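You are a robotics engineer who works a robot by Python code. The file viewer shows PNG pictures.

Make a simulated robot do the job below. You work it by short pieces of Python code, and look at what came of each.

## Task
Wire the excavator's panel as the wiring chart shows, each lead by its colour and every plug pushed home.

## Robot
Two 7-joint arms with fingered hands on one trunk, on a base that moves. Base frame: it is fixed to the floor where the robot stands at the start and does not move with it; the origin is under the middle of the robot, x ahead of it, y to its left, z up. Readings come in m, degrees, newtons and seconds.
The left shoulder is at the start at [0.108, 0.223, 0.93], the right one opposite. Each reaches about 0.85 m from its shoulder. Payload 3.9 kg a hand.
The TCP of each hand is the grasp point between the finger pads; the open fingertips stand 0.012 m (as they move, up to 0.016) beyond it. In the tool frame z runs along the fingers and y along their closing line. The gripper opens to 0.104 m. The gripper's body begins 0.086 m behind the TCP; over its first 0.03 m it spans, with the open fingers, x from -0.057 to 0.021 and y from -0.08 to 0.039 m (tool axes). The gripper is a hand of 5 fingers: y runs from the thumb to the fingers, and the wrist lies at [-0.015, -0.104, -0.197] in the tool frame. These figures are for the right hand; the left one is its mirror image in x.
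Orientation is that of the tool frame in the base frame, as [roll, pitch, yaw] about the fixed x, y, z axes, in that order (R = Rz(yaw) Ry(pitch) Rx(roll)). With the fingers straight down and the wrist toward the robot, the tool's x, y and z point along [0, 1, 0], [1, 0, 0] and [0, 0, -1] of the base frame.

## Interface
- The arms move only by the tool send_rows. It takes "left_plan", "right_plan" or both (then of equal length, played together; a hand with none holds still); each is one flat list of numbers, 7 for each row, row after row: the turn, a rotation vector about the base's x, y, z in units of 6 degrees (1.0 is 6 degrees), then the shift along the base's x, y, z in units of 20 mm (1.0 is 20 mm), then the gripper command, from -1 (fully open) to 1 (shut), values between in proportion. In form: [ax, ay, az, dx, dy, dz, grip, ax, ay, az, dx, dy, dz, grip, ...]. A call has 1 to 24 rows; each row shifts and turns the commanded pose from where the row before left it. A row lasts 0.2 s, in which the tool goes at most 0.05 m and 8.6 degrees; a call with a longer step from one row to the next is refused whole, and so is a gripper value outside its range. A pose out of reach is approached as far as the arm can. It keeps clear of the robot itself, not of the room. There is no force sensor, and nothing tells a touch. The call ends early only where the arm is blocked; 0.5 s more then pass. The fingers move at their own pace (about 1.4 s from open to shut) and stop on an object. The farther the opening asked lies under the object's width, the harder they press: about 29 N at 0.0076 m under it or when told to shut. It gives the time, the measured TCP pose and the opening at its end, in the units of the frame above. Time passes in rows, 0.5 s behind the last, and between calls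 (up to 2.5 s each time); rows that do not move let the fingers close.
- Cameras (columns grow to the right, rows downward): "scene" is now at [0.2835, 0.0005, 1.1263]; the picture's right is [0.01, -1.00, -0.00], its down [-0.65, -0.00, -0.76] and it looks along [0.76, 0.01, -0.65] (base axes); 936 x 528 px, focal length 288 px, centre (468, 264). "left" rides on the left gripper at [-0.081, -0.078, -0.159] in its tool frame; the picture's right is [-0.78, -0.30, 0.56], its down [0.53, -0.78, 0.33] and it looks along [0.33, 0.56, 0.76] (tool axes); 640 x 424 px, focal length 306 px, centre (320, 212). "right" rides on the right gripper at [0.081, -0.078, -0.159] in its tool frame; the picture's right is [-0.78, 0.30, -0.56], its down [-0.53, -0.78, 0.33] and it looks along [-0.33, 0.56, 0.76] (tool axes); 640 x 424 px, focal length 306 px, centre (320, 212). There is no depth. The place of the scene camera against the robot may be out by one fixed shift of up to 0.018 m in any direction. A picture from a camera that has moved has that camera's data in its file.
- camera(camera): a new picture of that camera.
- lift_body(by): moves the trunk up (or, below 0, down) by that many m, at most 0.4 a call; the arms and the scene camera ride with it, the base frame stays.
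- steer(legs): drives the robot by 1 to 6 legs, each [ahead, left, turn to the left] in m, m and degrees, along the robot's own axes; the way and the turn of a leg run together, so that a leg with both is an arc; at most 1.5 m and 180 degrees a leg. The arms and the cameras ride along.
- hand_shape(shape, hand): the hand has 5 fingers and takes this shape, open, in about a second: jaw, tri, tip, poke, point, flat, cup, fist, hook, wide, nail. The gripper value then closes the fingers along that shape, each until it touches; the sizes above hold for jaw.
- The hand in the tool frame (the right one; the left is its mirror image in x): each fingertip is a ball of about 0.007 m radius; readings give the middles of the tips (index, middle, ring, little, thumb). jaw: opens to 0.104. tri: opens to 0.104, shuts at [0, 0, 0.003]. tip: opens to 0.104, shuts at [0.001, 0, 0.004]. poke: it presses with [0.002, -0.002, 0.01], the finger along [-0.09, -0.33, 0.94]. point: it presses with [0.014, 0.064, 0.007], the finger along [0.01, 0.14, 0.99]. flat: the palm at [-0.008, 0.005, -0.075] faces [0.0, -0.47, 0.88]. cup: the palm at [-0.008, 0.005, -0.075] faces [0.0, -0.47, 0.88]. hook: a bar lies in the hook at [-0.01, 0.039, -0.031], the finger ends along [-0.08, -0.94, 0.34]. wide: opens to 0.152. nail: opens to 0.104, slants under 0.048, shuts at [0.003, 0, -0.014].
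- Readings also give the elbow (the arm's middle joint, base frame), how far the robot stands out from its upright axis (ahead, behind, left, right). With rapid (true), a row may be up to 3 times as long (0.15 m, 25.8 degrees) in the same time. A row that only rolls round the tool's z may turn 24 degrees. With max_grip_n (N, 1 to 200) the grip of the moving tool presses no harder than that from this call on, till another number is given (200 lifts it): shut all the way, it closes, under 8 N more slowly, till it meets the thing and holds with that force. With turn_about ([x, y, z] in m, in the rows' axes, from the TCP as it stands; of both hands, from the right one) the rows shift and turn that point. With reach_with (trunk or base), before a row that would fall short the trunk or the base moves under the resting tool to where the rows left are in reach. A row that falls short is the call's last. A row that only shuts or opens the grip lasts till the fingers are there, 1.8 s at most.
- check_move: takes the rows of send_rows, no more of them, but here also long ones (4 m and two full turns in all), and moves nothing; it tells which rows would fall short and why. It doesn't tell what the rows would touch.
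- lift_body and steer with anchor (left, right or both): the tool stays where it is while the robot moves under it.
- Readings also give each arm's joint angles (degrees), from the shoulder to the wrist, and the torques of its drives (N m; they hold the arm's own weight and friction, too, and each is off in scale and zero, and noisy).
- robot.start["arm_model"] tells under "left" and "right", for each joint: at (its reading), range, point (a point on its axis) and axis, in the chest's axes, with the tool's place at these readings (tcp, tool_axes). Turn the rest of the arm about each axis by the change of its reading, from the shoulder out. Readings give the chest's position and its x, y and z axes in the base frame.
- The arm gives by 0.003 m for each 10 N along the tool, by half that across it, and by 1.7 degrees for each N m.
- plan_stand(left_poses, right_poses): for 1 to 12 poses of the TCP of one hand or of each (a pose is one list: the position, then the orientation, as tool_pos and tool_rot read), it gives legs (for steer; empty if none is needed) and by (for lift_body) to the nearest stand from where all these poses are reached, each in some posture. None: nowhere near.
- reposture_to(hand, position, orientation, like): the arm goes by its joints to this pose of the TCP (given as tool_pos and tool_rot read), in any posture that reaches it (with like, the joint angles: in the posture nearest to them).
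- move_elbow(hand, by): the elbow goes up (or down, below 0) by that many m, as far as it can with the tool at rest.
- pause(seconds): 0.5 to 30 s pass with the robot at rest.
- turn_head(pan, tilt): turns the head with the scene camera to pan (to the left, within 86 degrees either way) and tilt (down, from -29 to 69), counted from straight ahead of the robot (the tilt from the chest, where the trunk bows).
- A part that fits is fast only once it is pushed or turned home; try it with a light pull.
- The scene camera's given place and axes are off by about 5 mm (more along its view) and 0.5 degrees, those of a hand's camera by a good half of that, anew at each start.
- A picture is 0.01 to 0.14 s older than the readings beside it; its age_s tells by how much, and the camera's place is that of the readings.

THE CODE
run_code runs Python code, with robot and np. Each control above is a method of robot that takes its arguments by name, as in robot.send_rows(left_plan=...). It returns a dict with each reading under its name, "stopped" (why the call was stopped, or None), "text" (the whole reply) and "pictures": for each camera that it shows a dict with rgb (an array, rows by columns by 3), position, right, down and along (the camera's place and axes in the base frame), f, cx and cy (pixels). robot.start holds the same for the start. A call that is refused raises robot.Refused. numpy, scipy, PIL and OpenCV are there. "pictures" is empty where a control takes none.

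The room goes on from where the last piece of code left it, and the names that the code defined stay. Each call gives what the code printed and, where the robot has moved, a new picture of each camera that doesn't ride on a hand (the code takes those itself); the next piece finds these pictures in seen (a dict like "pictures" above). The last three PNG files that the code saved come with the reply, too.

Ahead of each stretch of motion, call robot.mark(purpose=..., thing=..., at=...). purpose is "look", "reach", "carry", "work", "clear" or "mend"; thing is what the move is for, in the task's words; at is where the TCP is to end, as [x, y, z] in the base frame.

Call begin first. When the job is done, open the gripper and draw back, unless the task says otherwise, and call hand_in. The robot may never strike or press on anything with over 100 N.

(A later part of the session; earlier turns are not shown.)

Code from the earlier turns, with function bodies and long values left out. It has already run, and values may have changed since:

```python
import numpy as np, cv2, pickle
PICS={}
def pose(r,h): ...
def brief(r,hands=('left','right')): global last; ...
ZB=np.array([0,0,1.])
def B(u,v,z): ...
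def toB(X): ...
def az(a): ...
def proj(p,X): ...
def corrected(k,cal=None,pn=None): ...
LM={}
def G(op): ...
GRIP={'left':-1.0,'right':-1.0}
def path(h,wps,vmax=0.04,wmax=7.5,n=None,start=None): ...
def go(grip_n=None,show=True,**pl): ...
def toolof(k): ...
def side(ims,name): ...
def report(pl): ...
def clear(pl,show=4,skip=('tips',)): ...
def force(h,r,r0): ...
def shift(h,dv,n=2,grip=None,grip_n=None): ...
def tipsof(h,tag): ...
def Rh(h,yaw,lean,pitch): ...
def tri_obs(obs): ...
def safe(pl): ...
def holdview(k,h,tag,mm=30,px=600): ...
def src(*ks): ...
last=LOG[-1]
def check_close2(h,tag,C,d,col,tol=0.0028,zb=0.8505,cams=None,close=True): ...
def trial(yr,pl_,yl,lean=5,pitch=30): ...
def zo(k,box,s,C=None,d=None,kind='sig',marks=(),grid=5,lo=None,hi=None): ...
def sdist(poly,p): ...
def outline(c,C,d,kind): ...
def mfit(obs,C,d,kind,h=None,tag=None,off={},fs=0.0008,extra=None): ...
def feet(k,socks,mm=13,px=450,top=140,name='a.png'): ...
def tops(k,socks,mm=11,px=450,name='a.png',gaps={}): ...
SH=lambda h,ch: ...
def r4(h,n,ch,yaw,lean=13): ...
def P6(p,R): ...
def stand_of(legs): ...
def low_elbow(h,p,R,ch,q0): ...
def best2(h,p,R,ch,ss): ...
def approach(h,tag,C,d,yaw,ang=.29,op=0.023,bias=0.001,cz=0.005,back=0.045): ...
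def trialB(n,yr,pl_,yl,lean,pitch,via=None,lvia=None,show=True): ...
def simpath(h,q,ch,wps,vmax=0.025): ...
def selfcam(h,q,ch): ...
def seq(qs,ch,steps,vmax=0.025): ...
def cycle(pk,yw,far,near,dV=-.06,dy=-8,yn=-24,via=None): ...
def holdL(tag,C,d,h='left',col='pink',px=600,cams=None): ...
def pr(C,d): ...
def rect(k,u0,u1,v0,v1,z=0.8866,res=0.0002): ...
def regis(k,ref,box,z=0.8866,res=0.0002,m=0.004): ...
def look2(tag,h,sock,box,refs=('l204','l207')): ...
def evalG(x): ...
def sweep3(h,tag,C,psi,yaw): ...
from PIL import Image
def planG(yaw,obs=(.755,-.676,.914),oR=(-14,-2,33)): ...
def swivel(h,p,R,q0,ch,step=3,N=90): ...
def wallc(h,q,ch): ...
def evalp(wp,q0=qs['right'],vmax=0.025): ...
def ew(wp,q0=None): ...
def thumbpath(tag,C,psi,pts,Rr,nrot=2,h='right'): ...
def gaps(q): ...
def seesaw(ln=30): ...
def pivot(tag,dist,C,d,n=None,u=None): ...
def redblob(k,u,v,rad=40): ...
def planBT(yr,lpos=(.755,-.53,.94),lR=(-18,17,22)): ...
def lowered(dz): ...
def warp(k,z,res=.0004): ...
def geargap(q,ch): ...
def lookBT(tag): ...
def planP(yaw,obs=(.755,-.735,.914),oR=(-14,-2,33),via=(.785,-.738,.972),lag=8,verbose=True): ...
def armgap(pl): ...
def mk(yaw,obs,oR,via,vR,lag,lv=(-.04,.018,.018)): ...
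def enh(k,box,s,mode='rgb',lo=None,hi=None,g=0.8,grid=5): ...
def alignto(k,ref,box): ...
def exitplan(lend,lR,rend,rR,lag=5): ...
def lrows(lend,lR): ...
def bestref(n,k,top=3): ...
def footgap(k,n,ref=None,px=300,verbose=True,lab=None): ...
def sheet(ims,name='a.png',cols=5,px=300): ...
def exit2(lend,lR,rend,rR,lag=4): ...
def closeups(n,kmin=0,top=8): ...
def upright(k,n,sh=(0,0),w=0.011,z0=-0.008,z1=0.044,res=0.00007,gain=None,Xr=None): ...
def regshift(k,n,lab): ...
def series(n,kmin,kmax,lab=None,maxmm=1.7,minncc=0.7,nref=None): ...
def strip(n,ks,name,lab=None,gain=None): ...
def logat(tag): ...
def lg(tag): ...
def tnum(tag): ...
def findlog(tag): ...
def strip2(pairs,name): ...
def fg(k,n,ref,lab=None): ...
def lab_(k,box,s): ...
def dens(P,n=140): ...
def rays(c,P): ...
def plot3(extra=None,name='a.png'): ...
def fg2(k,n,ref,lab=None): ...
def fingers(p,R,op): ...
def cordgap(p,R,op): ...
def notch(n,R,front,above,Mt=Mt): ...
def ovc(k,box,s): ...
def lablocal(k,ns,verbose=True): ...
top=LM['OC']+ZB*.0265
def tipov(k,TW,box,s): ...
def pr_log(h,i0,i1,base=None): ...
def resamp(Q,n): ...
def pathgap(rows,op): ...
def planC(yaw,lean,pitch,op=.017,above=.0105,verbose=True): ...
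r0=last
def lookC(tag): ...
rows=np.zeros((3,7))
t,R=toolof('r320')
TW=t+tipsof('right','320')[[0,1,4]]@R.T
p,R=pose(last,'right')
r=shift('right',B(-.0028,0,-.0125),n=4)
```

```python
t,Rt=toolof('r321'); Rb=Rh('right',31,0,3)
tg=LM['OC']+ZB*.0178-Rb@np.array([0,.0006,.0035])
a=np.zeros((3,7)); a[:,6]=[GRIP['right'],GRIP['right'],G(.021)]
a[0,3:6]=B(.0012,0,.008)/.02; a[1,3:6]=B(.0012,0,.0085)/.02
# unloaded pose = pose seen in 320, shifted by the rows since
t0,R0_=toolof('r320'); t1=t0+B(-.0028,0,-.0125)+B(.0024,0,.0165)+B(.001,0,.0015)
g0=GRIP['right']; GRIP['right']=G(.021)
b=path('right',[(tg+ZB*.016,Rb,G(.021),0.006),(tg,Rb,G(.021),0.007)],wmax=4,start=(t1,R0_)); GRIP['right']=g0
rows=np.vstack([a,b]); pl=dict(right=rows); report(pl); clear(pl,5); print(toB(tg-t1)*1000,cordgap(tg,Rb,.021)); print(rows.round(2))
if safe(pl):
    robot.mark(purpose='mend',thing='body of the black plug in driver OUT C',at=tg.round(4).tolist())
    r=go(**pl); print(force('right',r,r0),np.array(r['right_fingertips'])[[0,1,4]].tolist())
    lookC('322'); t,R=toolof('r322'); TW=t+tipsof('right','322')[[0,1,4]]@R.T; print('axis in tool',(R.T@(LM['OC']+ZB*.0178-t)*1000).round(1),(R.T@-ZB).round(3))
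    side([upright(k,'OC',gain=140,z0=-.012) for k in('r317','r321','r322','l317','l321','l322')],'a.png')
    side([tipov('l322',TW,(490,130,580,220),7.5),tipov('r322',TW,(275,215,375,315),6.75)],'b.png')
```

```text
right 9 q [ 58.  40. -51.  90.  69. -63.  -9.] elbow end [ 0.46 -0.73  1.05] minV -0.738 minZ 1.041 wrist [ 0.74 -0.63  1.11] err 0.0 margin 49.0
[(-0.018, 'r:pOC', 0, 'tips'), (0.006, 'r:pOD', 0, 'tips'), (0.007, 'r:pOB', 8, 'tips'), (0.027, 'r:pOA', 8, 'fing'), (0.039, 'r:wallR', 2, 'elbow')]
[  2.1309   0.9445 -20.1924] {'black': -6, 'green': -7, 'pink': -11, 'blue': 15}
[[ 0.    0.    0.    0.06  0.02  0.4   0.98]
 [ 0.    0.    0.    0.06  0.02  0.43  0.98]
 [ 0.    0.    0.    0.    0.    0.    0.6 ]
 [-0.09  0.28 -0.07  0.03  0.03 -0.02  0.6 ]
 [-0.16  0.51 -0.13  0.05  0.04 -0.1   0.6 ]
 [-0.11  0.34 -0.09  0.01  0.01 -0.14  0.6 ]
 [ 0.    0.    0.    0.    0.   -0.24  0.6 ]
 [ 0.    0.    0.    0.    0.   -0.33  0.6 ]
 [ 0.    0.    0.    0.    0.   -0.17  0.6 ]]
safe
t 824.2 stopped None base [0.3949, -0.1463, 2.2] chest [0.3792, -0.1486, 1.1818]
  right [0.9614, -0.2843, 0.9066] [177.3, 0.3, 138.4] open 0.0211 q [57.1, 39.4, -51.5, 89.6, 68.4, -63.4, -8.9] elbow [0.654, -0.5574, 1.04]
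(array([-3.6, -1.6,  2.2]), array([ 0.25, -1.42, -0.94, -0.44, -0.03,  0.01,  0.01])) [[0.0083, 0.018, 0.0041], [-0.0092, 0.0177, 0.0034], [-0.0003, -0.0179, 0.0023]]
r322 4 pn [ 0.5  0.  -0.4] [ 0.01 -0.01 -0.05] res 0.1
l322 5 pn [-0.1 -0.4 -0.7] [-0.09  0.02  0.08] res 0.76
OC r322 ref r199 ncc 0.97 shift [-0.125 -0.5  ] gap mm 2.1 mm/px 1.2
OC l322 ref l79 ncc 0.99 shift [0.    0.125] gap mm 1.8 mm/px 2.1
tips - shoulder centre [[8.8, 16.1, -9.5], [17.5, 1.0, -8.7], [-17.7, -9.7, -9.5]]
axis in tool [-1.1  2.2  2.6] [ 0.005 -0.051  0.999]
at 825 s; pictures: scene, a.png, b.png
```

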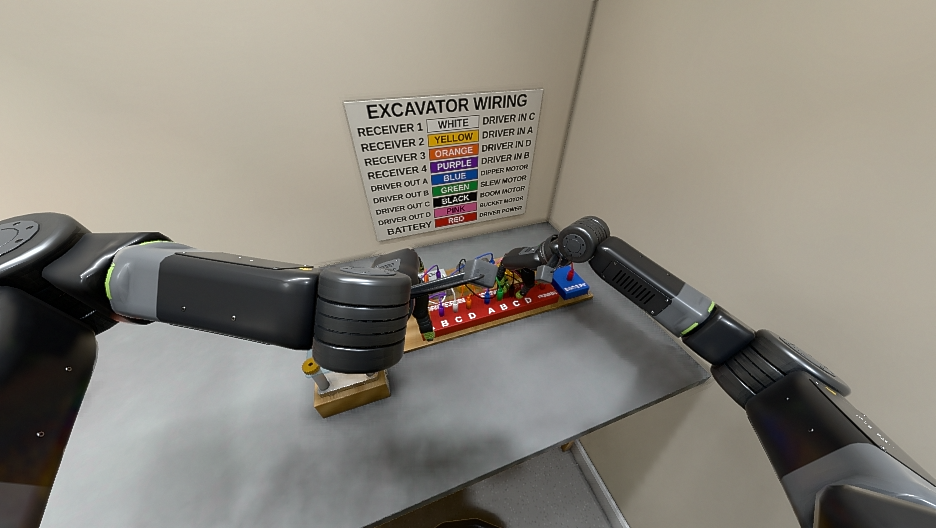

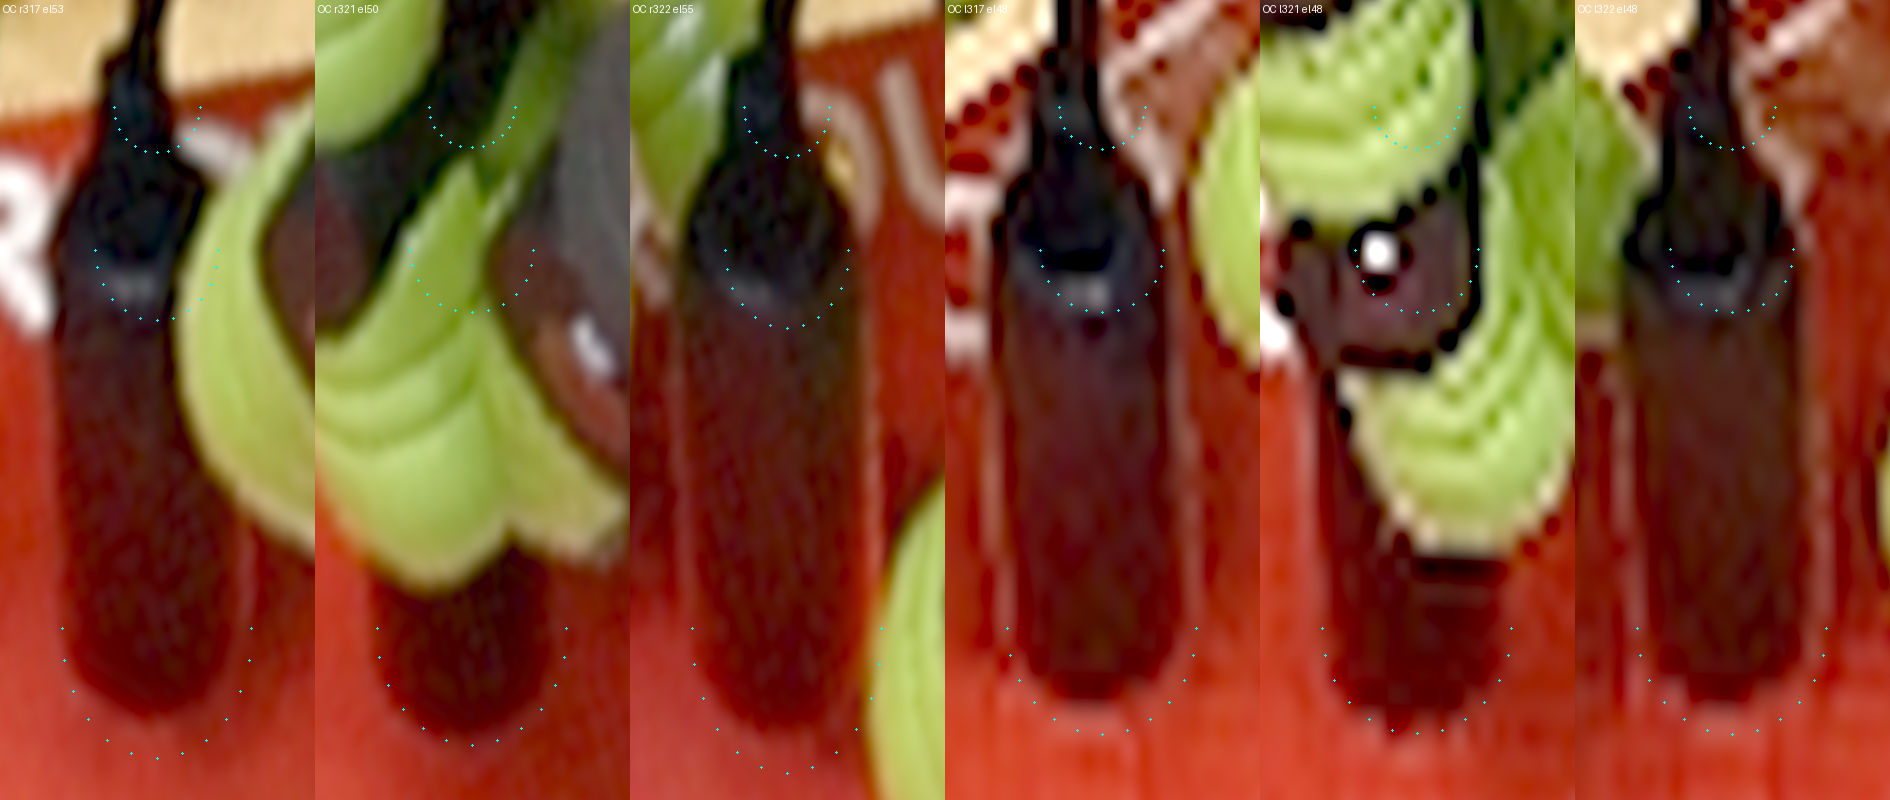

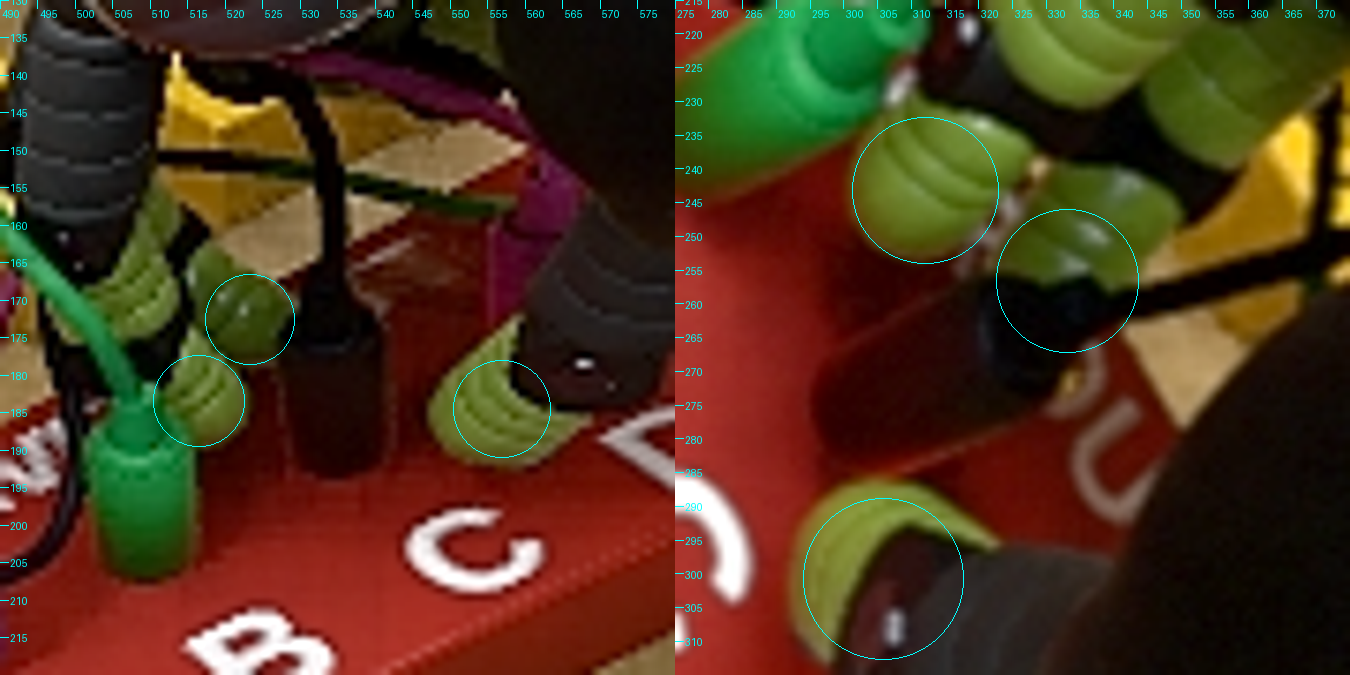

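```python
p,R=pose(last,'right'); r0=last
rows=np.zeros((2,7)); rows[:,6]=[G(.019),1]; rows[0,3:6]=B(.0019,-.0001,.0012)/.02
robot.mark(purpose='work',thing='black plug in driver OUT C, light pull',at=(p+B(.0019,0,.006)).round(4).tolist())
r=go(grip_n=14,right=rows); print(force('right',r,r0),np.array(r['right_fingertips'])[[0,1,4]].tolist()); r1=r
lookC('323')
r=shift('right',ZB*.005,n=3); print('vs open',force('right',r,r0))
lookC('324')
side([upright(k,'OC',gain=140,z0=-.012) for k in('r322','r323','r324','l322','l323','l324')],'a.png')
```

```text
t 827.0 stopped None base [0.3949, -0.1463, 2.2] chest [0.3792, -0.1485, 1.1818]
  right [0.9613, -0.2836, 0.9083] [177.1, 0.2, 138.3] open 0.0023 q [57.2, 39.2, -51.5, 89.4, 68.5, -63.4, -9.0] elbow [0.6566, -0.5564, 1.0411]
(array([ 1.4,  1.6, -1.7]), array([ 0.85,  1.04,  0.32, -0.15,  0.02, -0.17, -0.06])) [[0.0105, 0.0062, 0.0039], [-0.0095, 0.01, 0.0043], [0.0001, -0.0114, 0.004]]
r323 4 pn [-0.2 -0.1 -0.7] [-0.01  0.02 -0.08] res 0.19
l323 5 pn [-0.  -0.3 -0.6] [-0.07  0.02  0.06] res 0.14
OC r323 ref r199 ncc 0.98 shift [-0.125 -0.5  ] gap mm 1.4 mm/px 1.2
OC l323 ref l79 ncc 0.99 shift [ 0.    -0.125] gap mm 1.7 mm/px 2.1
tips - shoulder centre [[-1.2, 12.2, -8.9], [12.4, -3.0, -9.0], [-10.9, -5.8, -9.8]]
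t 830.6 stopped None base [0.3949, -0.1463, 2.2] chest [0.3795, -0.1489, 1.1837]
 moved mm [0.7 1.  0.3] asked [0. 0. 5.] F (array([ 1.2,  0.1, -8.4]), array([ 3.71, -0.05,  3.49,  1.93,  0.1 ,  1.07,  0.07])) open 0.0018 [[0.0098, 0.0051, 0.0042], [-0.0091, 0.009, 0.005], [0.0001, -0.0114, 0.004]]
vs open (array([  2.6,   1.6, -10.1]), array([4.56, 0.99, 3.81, 1.78, 0.12, 0.9 , 0.01]))
r324 4 pn [-0.8 -0.5  0.2] [ 0.    0.03 -0.06] res 0.12
l324 5 pn [-0.1 -0.3 -0.5] [-0.06  0.01  0.05] res 0.13
OC r324 ref r199 ncc 0.98 shift [ 0.125 -0.5  ] gap mm -2.8 mm/px 1.2
OC l324 ref l79 ncc 0.99 shift [ 0.    -0.125] gap mm 2.5 mm/px 2.1
tips - shoulder centre [[-1.4, 11.1, -7.7], [11.7, -3.1, -8.3], [-10.5, -5.7, -8.3]]
at 832 s; pictures: scene, a.png
```

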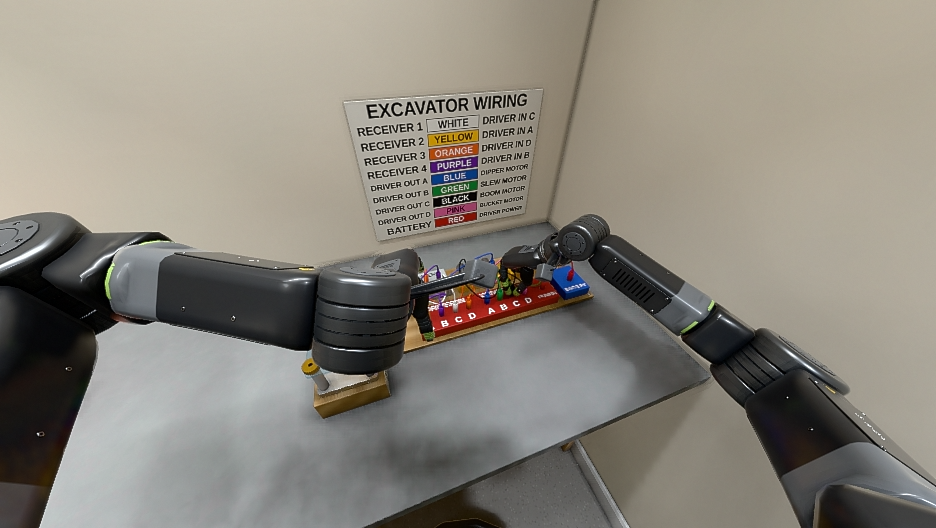

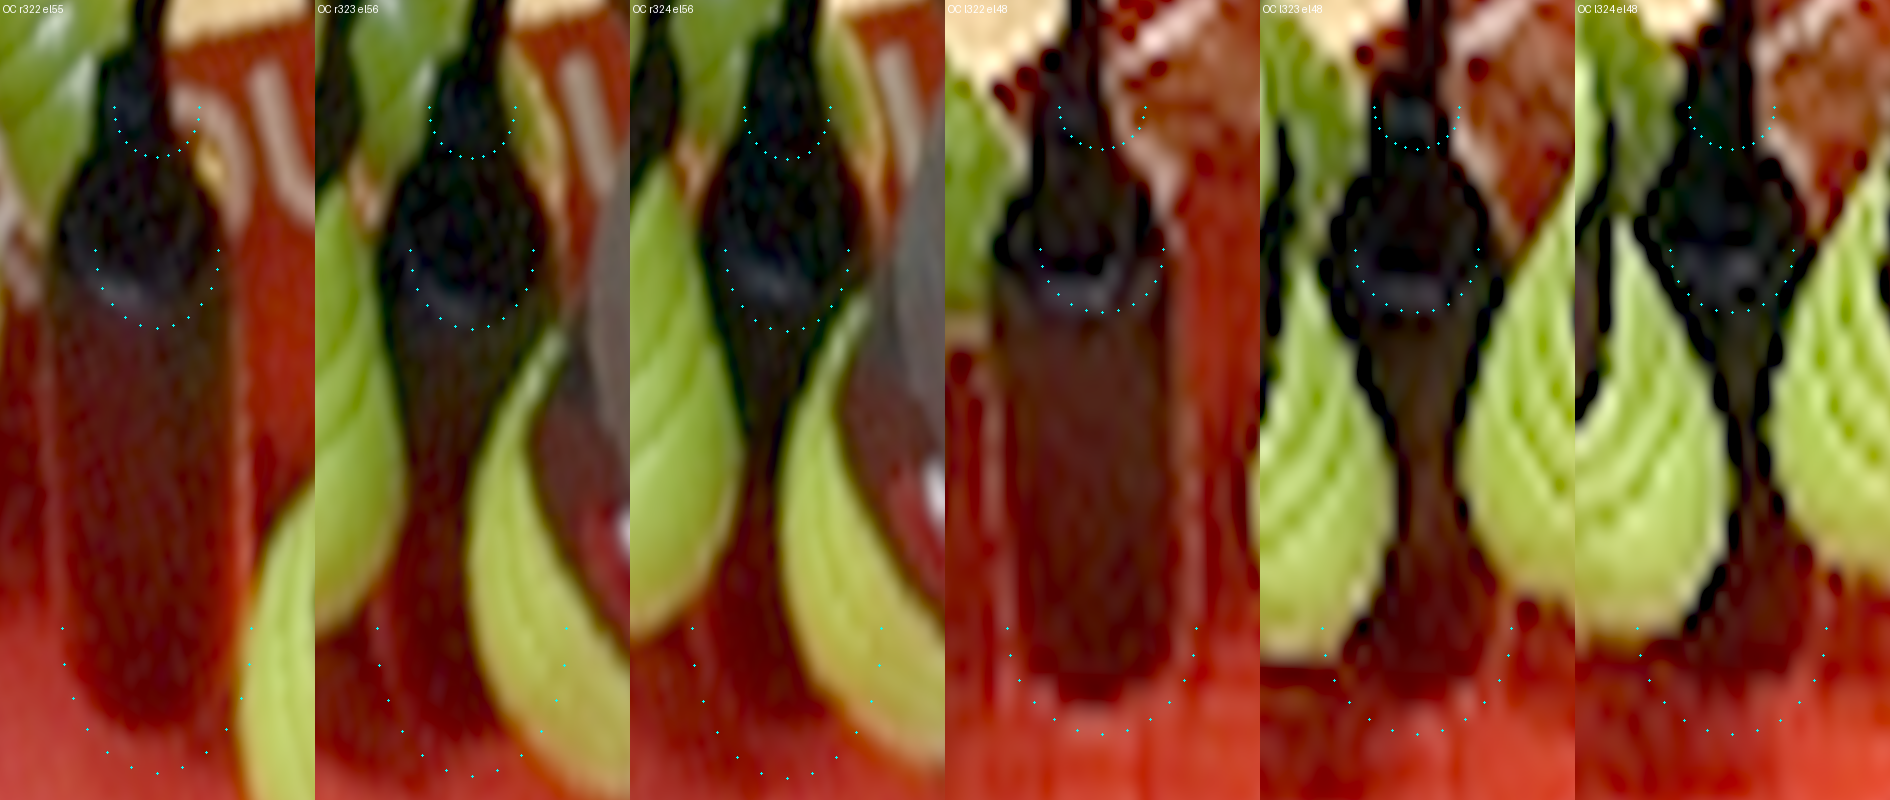

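```python
p,R=pose(last,'right')
robot.mark(purpose='work',thing='black plug home in driver OUT C',at=(p-ZB*.004).round(4).tolist())
r=shift('right',B(-.0032,-.0005,-.0225),n=6,grip_n=26); print('vs open',force('right',r,r0))
lookC('325')
side([upright(k,'OC',gain=140,z0=-.012) for k in('r323','r324','r325','l323','l324','l325')],'a.png')
```

```text
t 833.3 stopped None base [0.3948, -0.1464, 2.2] chest [0.3744, -0.1478, 1.1817]
 moved mm [-4.7 -0.5 -4.1] asked [ -3.2  -0.5 -22.5] F (array([-9.8, -3. , 29.2]), array([-13.22,  -1.76, -10.05,  -5.22,  -1.09,  -1.51,  -0.2 ])) open 0.0002 [[0.0066, -0.0018, 0.0016], [-0.0093, 0.0014, -0.0002], [-0.001, -0.0018, 0.0002]]
vs open (array([-7. , -1.4, 19.1]), array([-8.66, -0.77, -6.24, -3.44, -0.97, -0.61, -0.19]))
r325 4 pn [-1.3  0.2  0. ] [ 0.01  0.06 -0.05] res 0.27
l325 5 pn [ 0.5 -0.1 -0.2] [ 0.   -0.03  0.05] res 0.13
OC r325 ref r199 ncc 0.98 shift [-0.25 -0.5 ] gap mm -1.1 mm/px 1.2
OC l325 ref l79 ncc 0.98 shift [ 0.125 -0.125] gap mm 2.1 mm/px 2.1
tips - shoulder centre [[-10.3, 4.2, -9.3], [0.5, -7.8, -7.2], [-6.5, -2.4, -7.9]]
at 834 s; pictures: scene, a.png
```

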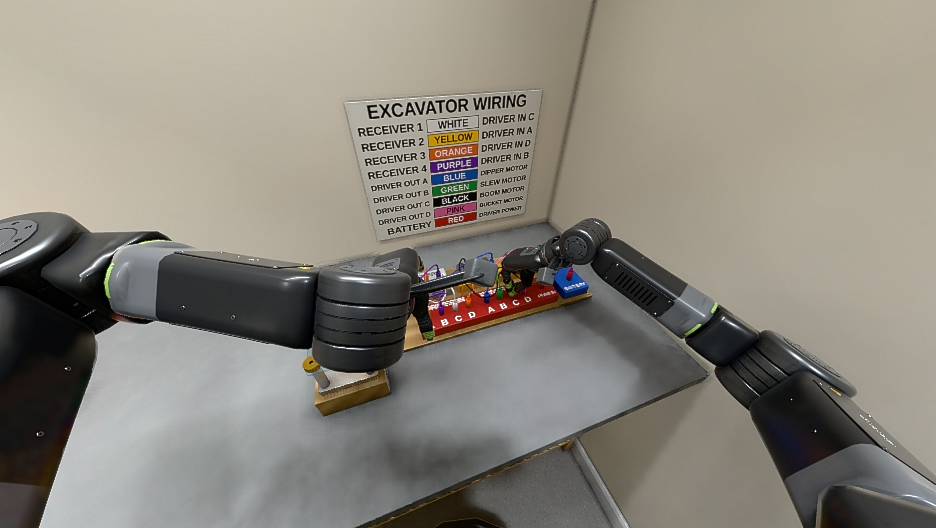

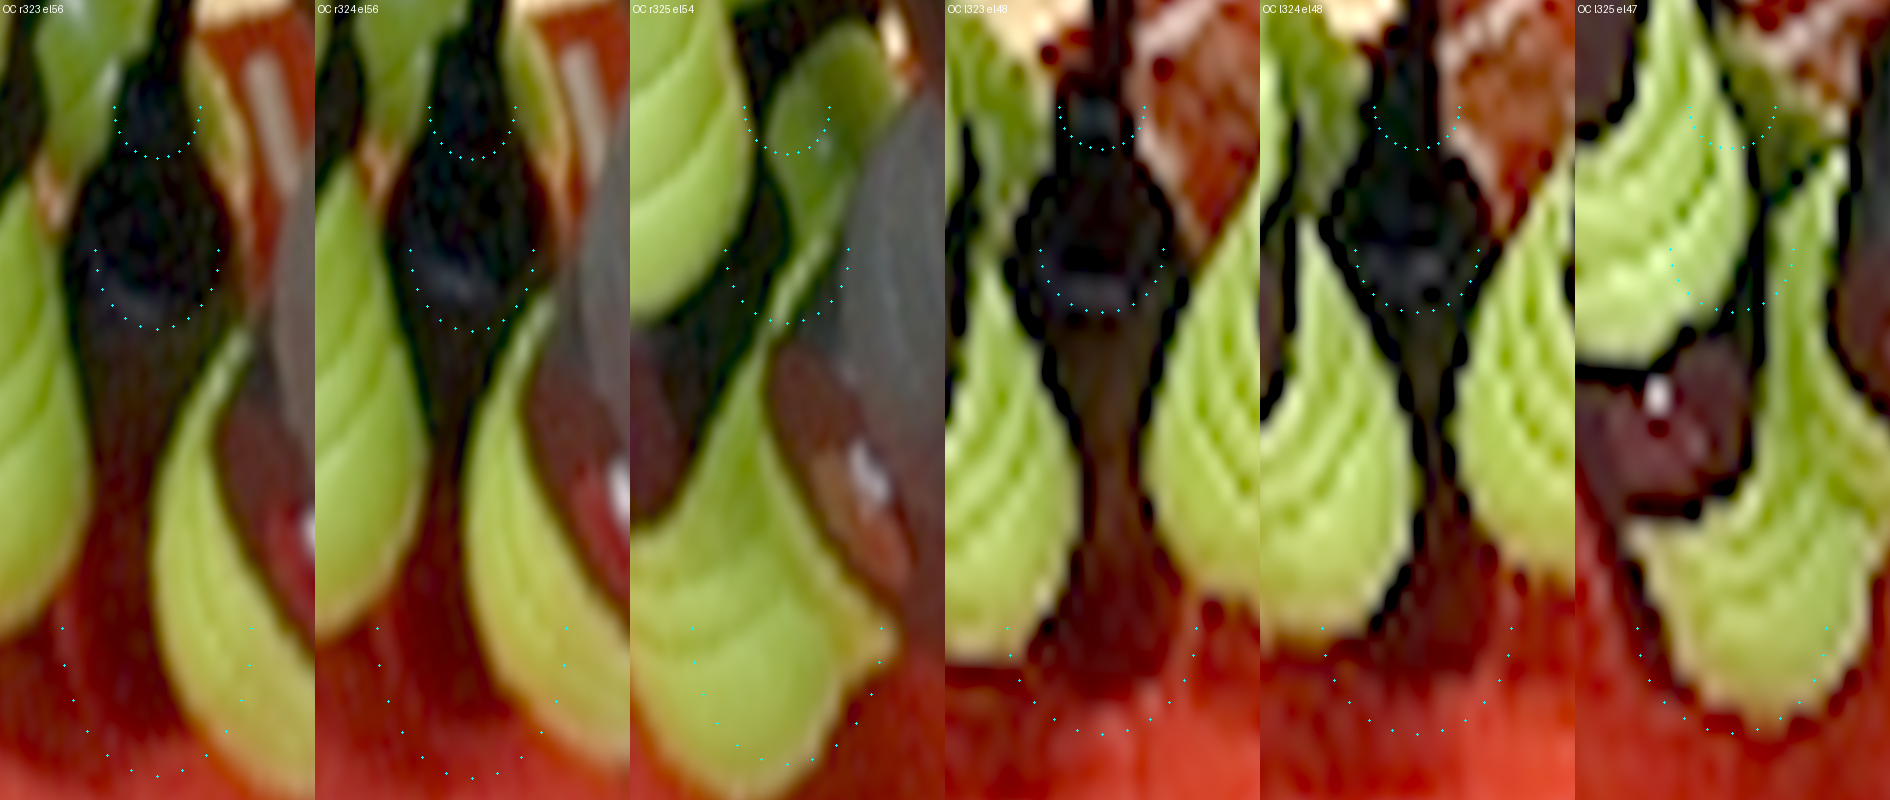

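```python
t,R=toolof('r325'); TW=t+tipsof('right','325')[[0,1,4]]@R.T
side([enh('l324',(495,135,575,215),9),enh('l325',(495,135,575,215),9)],'a.png')
side([enh('r324',(270,215,370,315),7.2),enh('r325',(270,215,370,315),7.2)],'b.png')
k='s325'; u,v=proj(corrected(k),LM['OC']); enh(k,(int(u)-40,int(v)-50,int(u)+40,int(v)+20),10).save('c.png')
```

```text
at 834 s; pictures: a.png, b.png, c.png
```

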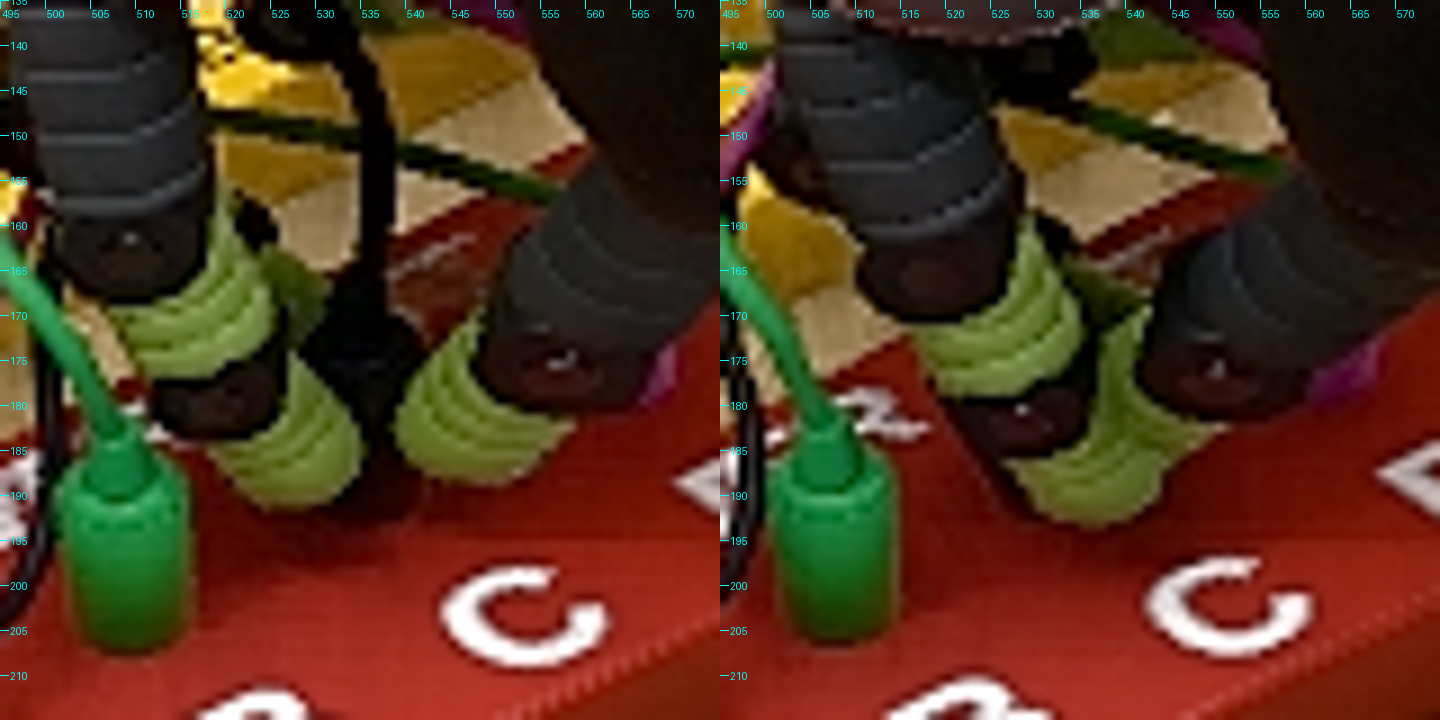

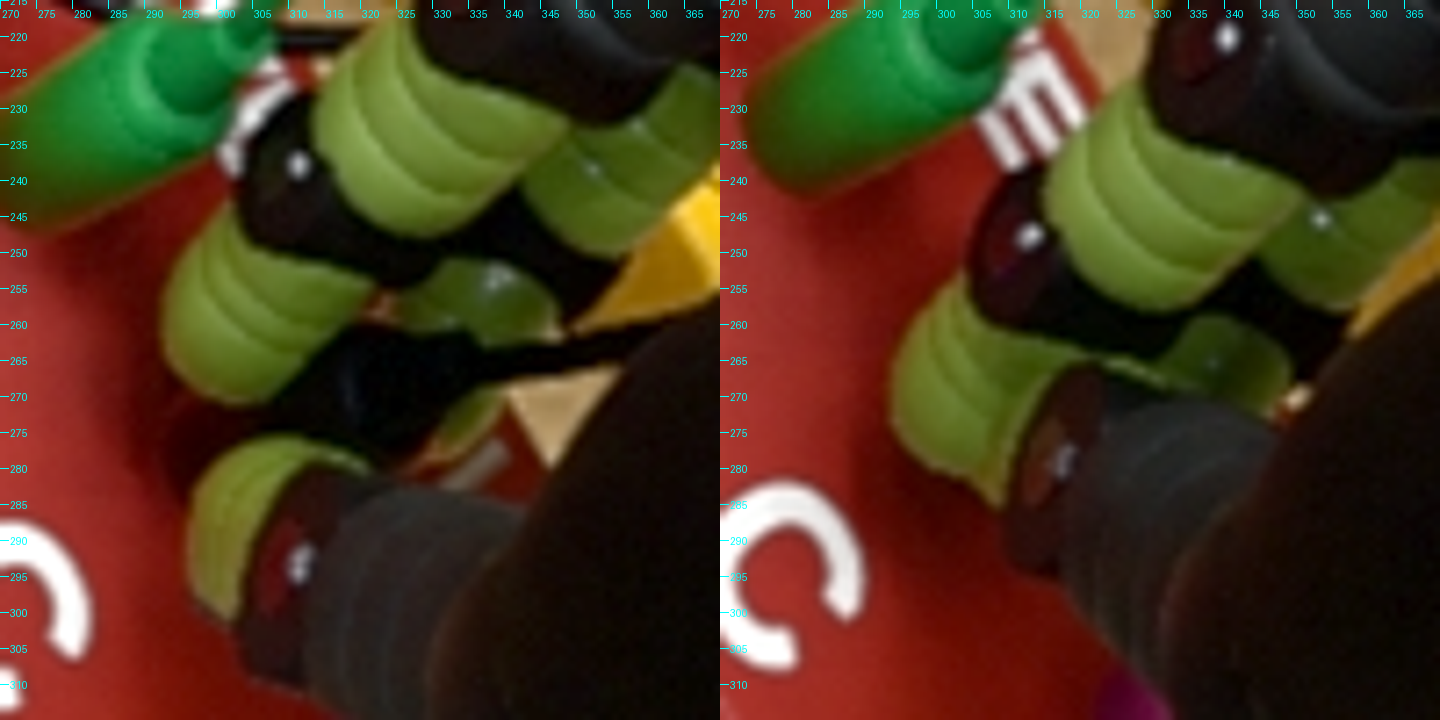

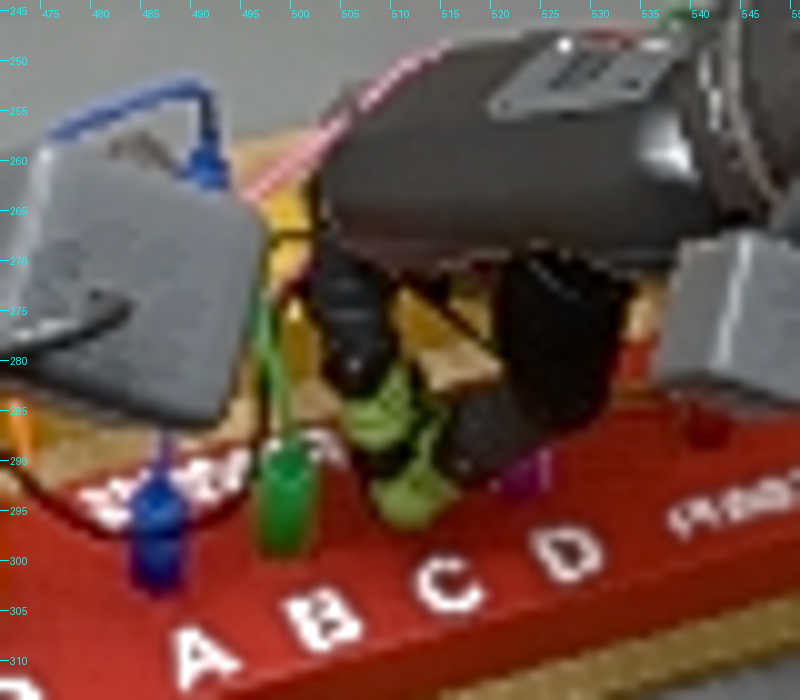

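```python
p,R=pose(last,'right')
y=az(31)
rows=np.zeros((6,7)); rows[:,6]=1
rows[:,3:6]=np.array([ZB*.004-y*.002,ZB*.005-y*.003,ZB*.004-y*.003,ZB*.003-y*.003,ZB*.002-y*.003,ZB*.001-y*.002])/.02
pl=dict(right=rows)
if safe(pl):
    robot.mark(purpose='mend',thing='black plug in driver OUT C, pushed aslant',at=(p+ZB*.005-y*.014).round(4).tolist())
    r=go(grip_n=10,**pl); print(force('right',r,r0),np.array(r['right_fingertips'])[[0,1,4]].tolist())
    lookC('326')
    side([enh('l326',(485,125,585,225),7.2),enh('r326',(260,200,380,320),6)],'a.png')
```

```text
safe
t 837.7 stopped None base [0.3949, -0.1463, 2.2] chest [0.3785, -0.1481, 1.1817]
  right [0.9496, -0.2962, 0.9097] [177.2, 0.4, 138.3] open 0.0002 q [56.6, 42.7, -51.8, 93.0, 69.6, -62.9, -8.0] elbow [0.6463, -0.5725, 1.0449]
(array([ 4.8, -0.9, -3.1]), array([-0.04,  0.03,  0.58,  1.32,  0.78, -0.16,  0.07])) [[0.0083, -0.0013, 0.0022], [-0.0082, 0.0021, 0.0025], [0.0015, -0.0012, 0.0014]]
r326 4 pn [-0.9  0.4  0.2] [0.02 0.04 0.05] res 0.07
l326 5 pn [ 0.3 -0.4 -1. ] [-0.05  0.02  0.09] res 0.21
OC r326 ref r199 ncc 0.94 shift [-0.25  -0.625] gap mm 5.2 mm/px 1.2
OC l326 ref l79 ncc 0.93 shift [0.125 0.   ] gap mm 0.4 mm/px 2.1
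tips - shoulder centre [[-22.1, -2.8, -6.5], [-10.7, -15.2, -6.5], [-18.6, -8.6, -5.6]]
at 839 s; pictures: scene, a.png
```

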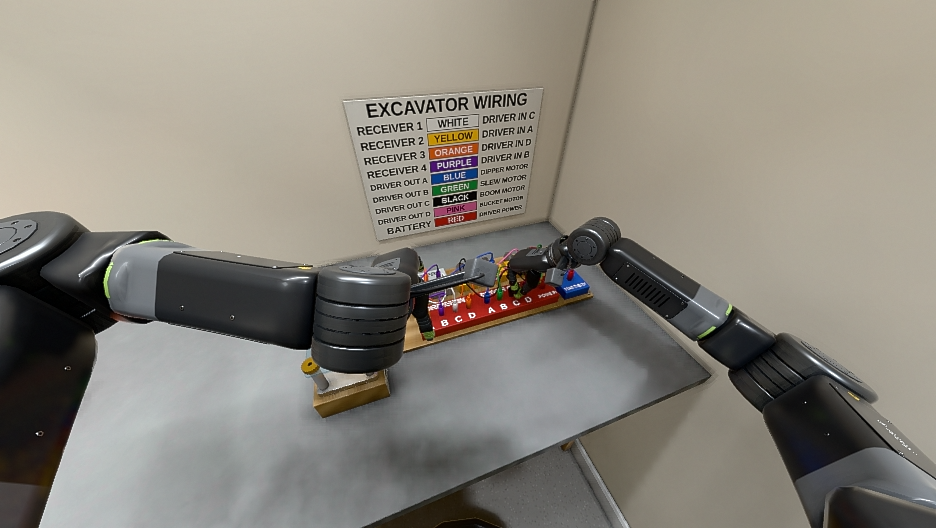

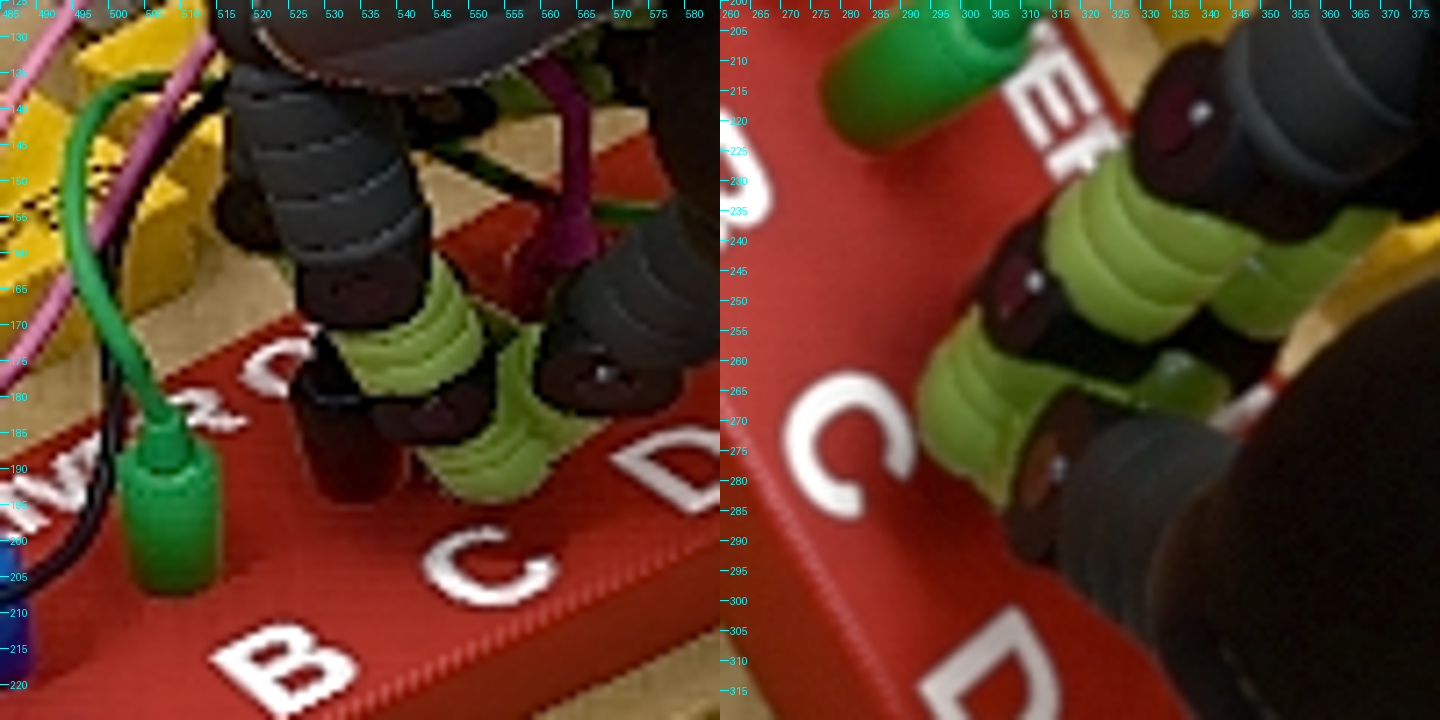

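```python
side([enh('l326',(490,105,590,205),7.5,hi=110,g=0.55),enh('r326',(290,170,420,300),5.8,hi=110,g=0.55)],'a.png')
k='s326'; u,v=proj(corrected(k),LM['OC']); side([enh(k,(int(u)-35,int(v)-50,int(u)+35,int(v)+15),11,hi=150,g=0.6),Image.fromarray(PICS['r326']['rgb']).resize((1080,715))],'b.png')
```

```text
at 839 s; pictures: a.png, b.png
```

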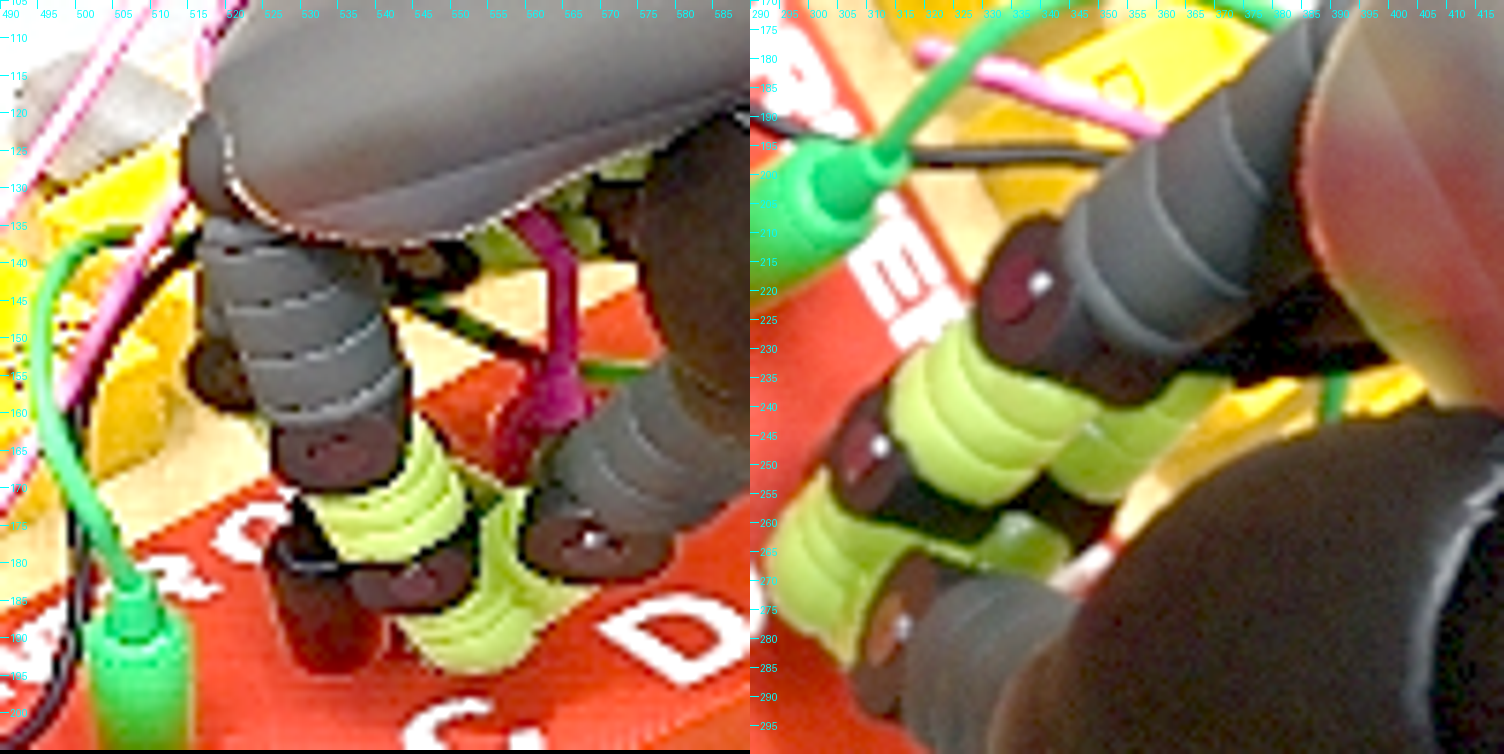

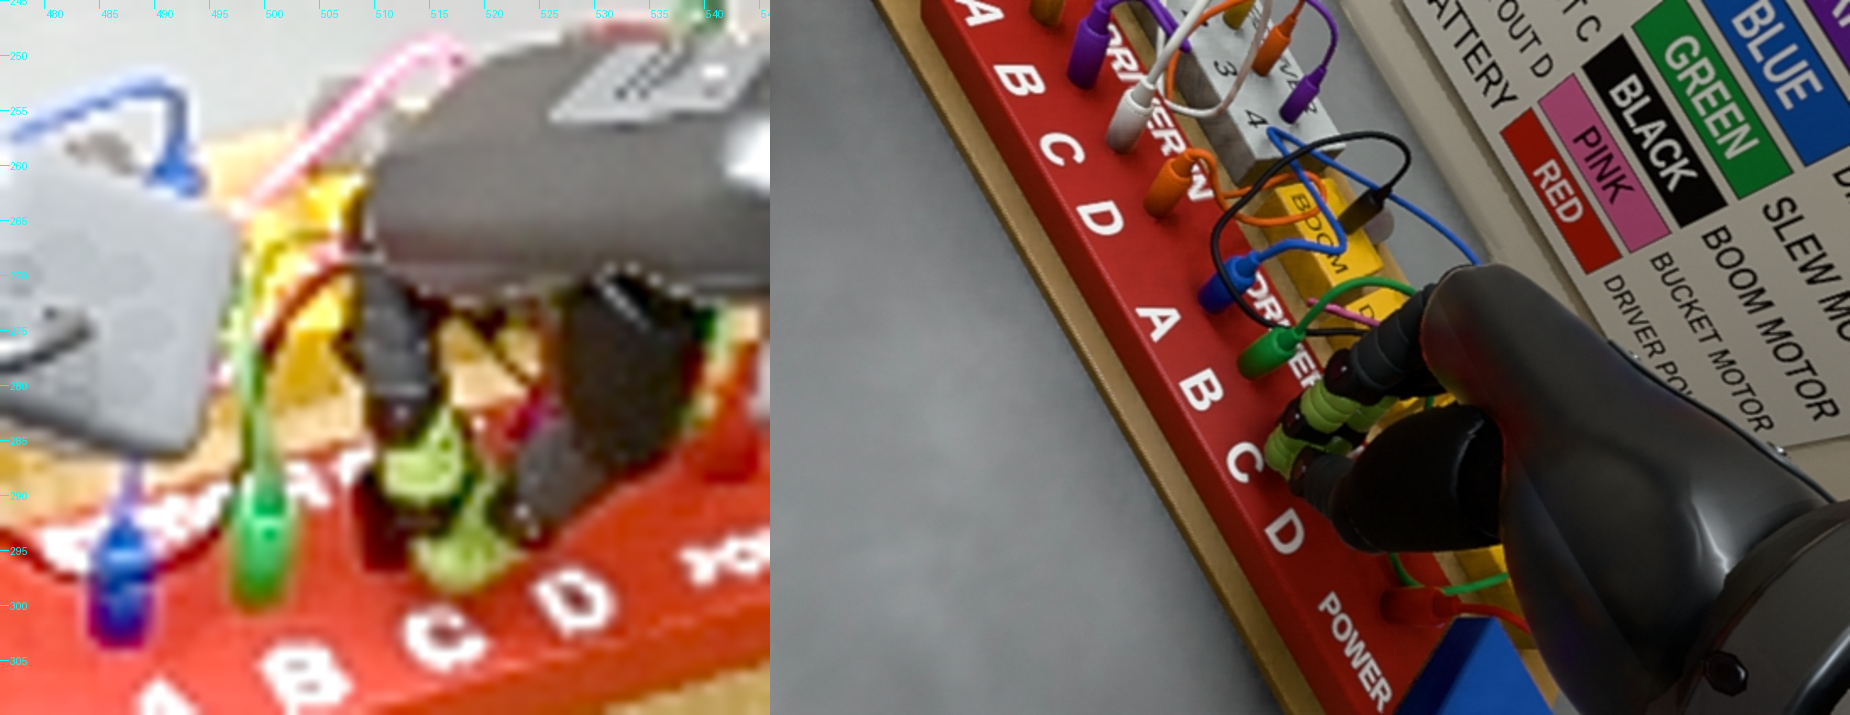

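```python
p,R=pose(last,'right'); r2=last
rows=np.zeros((4,7)); rows[:,6]=G(.006)
rows[:,3:6]=np.array([B(-.004,0,.002),B(-.007,0,.005),B(-.006,0,.007),B(-.003,0,.005)])/.02
pl=dict(right=rows)
if safe(pl):
    robot.mark(purpose='mend',thing='black plug in driver OUT C, pushed aslant',at=(p+B(-.02,0,.019)).round(4).tolist())
    r=go(**pl); print(force('right',r,r2),np.array(r['right_fingertips'])[[0,1,4]].tolist())
    lookC('327')
    side([enh('l327',(485,115,595,225),6.6,hi=170,g=0.65),enh('r327',(250,180,390,320),5.2,hi=170,g=0.65)],'a.png')
    side([upright(k,n,gain=140 if n=='OC' else 200,z0=-.012) for k,n in(('l312','OC'),('l322','OC'),('l327','OC'),('l327','OB'),('r327','OC'),('r327','OB'))],'b.png')
```

```text
safe
t 842.1 stopped None base [0.3949, -0.1463, 2.2] chest [0.3785, -0.1481, 1.1817]
  right [0.9305, -0.3034, 0.9254] [177.4, 0.2, 138.2] open 0.0055 q [56.5, 45.7, -50.7, 98.4, 70.4, -65.0, -5.2] elbow [0.6361, -0.5842, 1.0502]
(array([-2.8,  0.9, -1.4]), array([ 1.54,  0.08,  1.07, -0.54, -0.23,  0.4 , -0.14])) [[0.0087, 0.0108, 0.0032], [-0.0097, 0.0125, 0.0058], [-0.0009, -0.0106, 0.0032]]
r327 4 pn [-0.   1.  -0.9] [ 0.06  0.05 -0.03] res 0.23
l327 5 pn [ 0.3 -0.4 -1. ] [-0.05  0.01  0.07] res 0.21
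OC r327 ref r199 ncc 0.94 shift [-0.25 -0.5 ] gap mm 1.6 mm/px 1.3
OC l327 ref l79 ncc 0.97 shift [ 0.125 -0.125] gap mm -0.3 mm/px 2.1
tips - shoulder centre [[-31.6, 3.8, 10.4], [-20.6, -11.0, 8.0], [-45.1, -15.4, 9.4]]
at 843 s; pictures: scene, a.png, b.png
```

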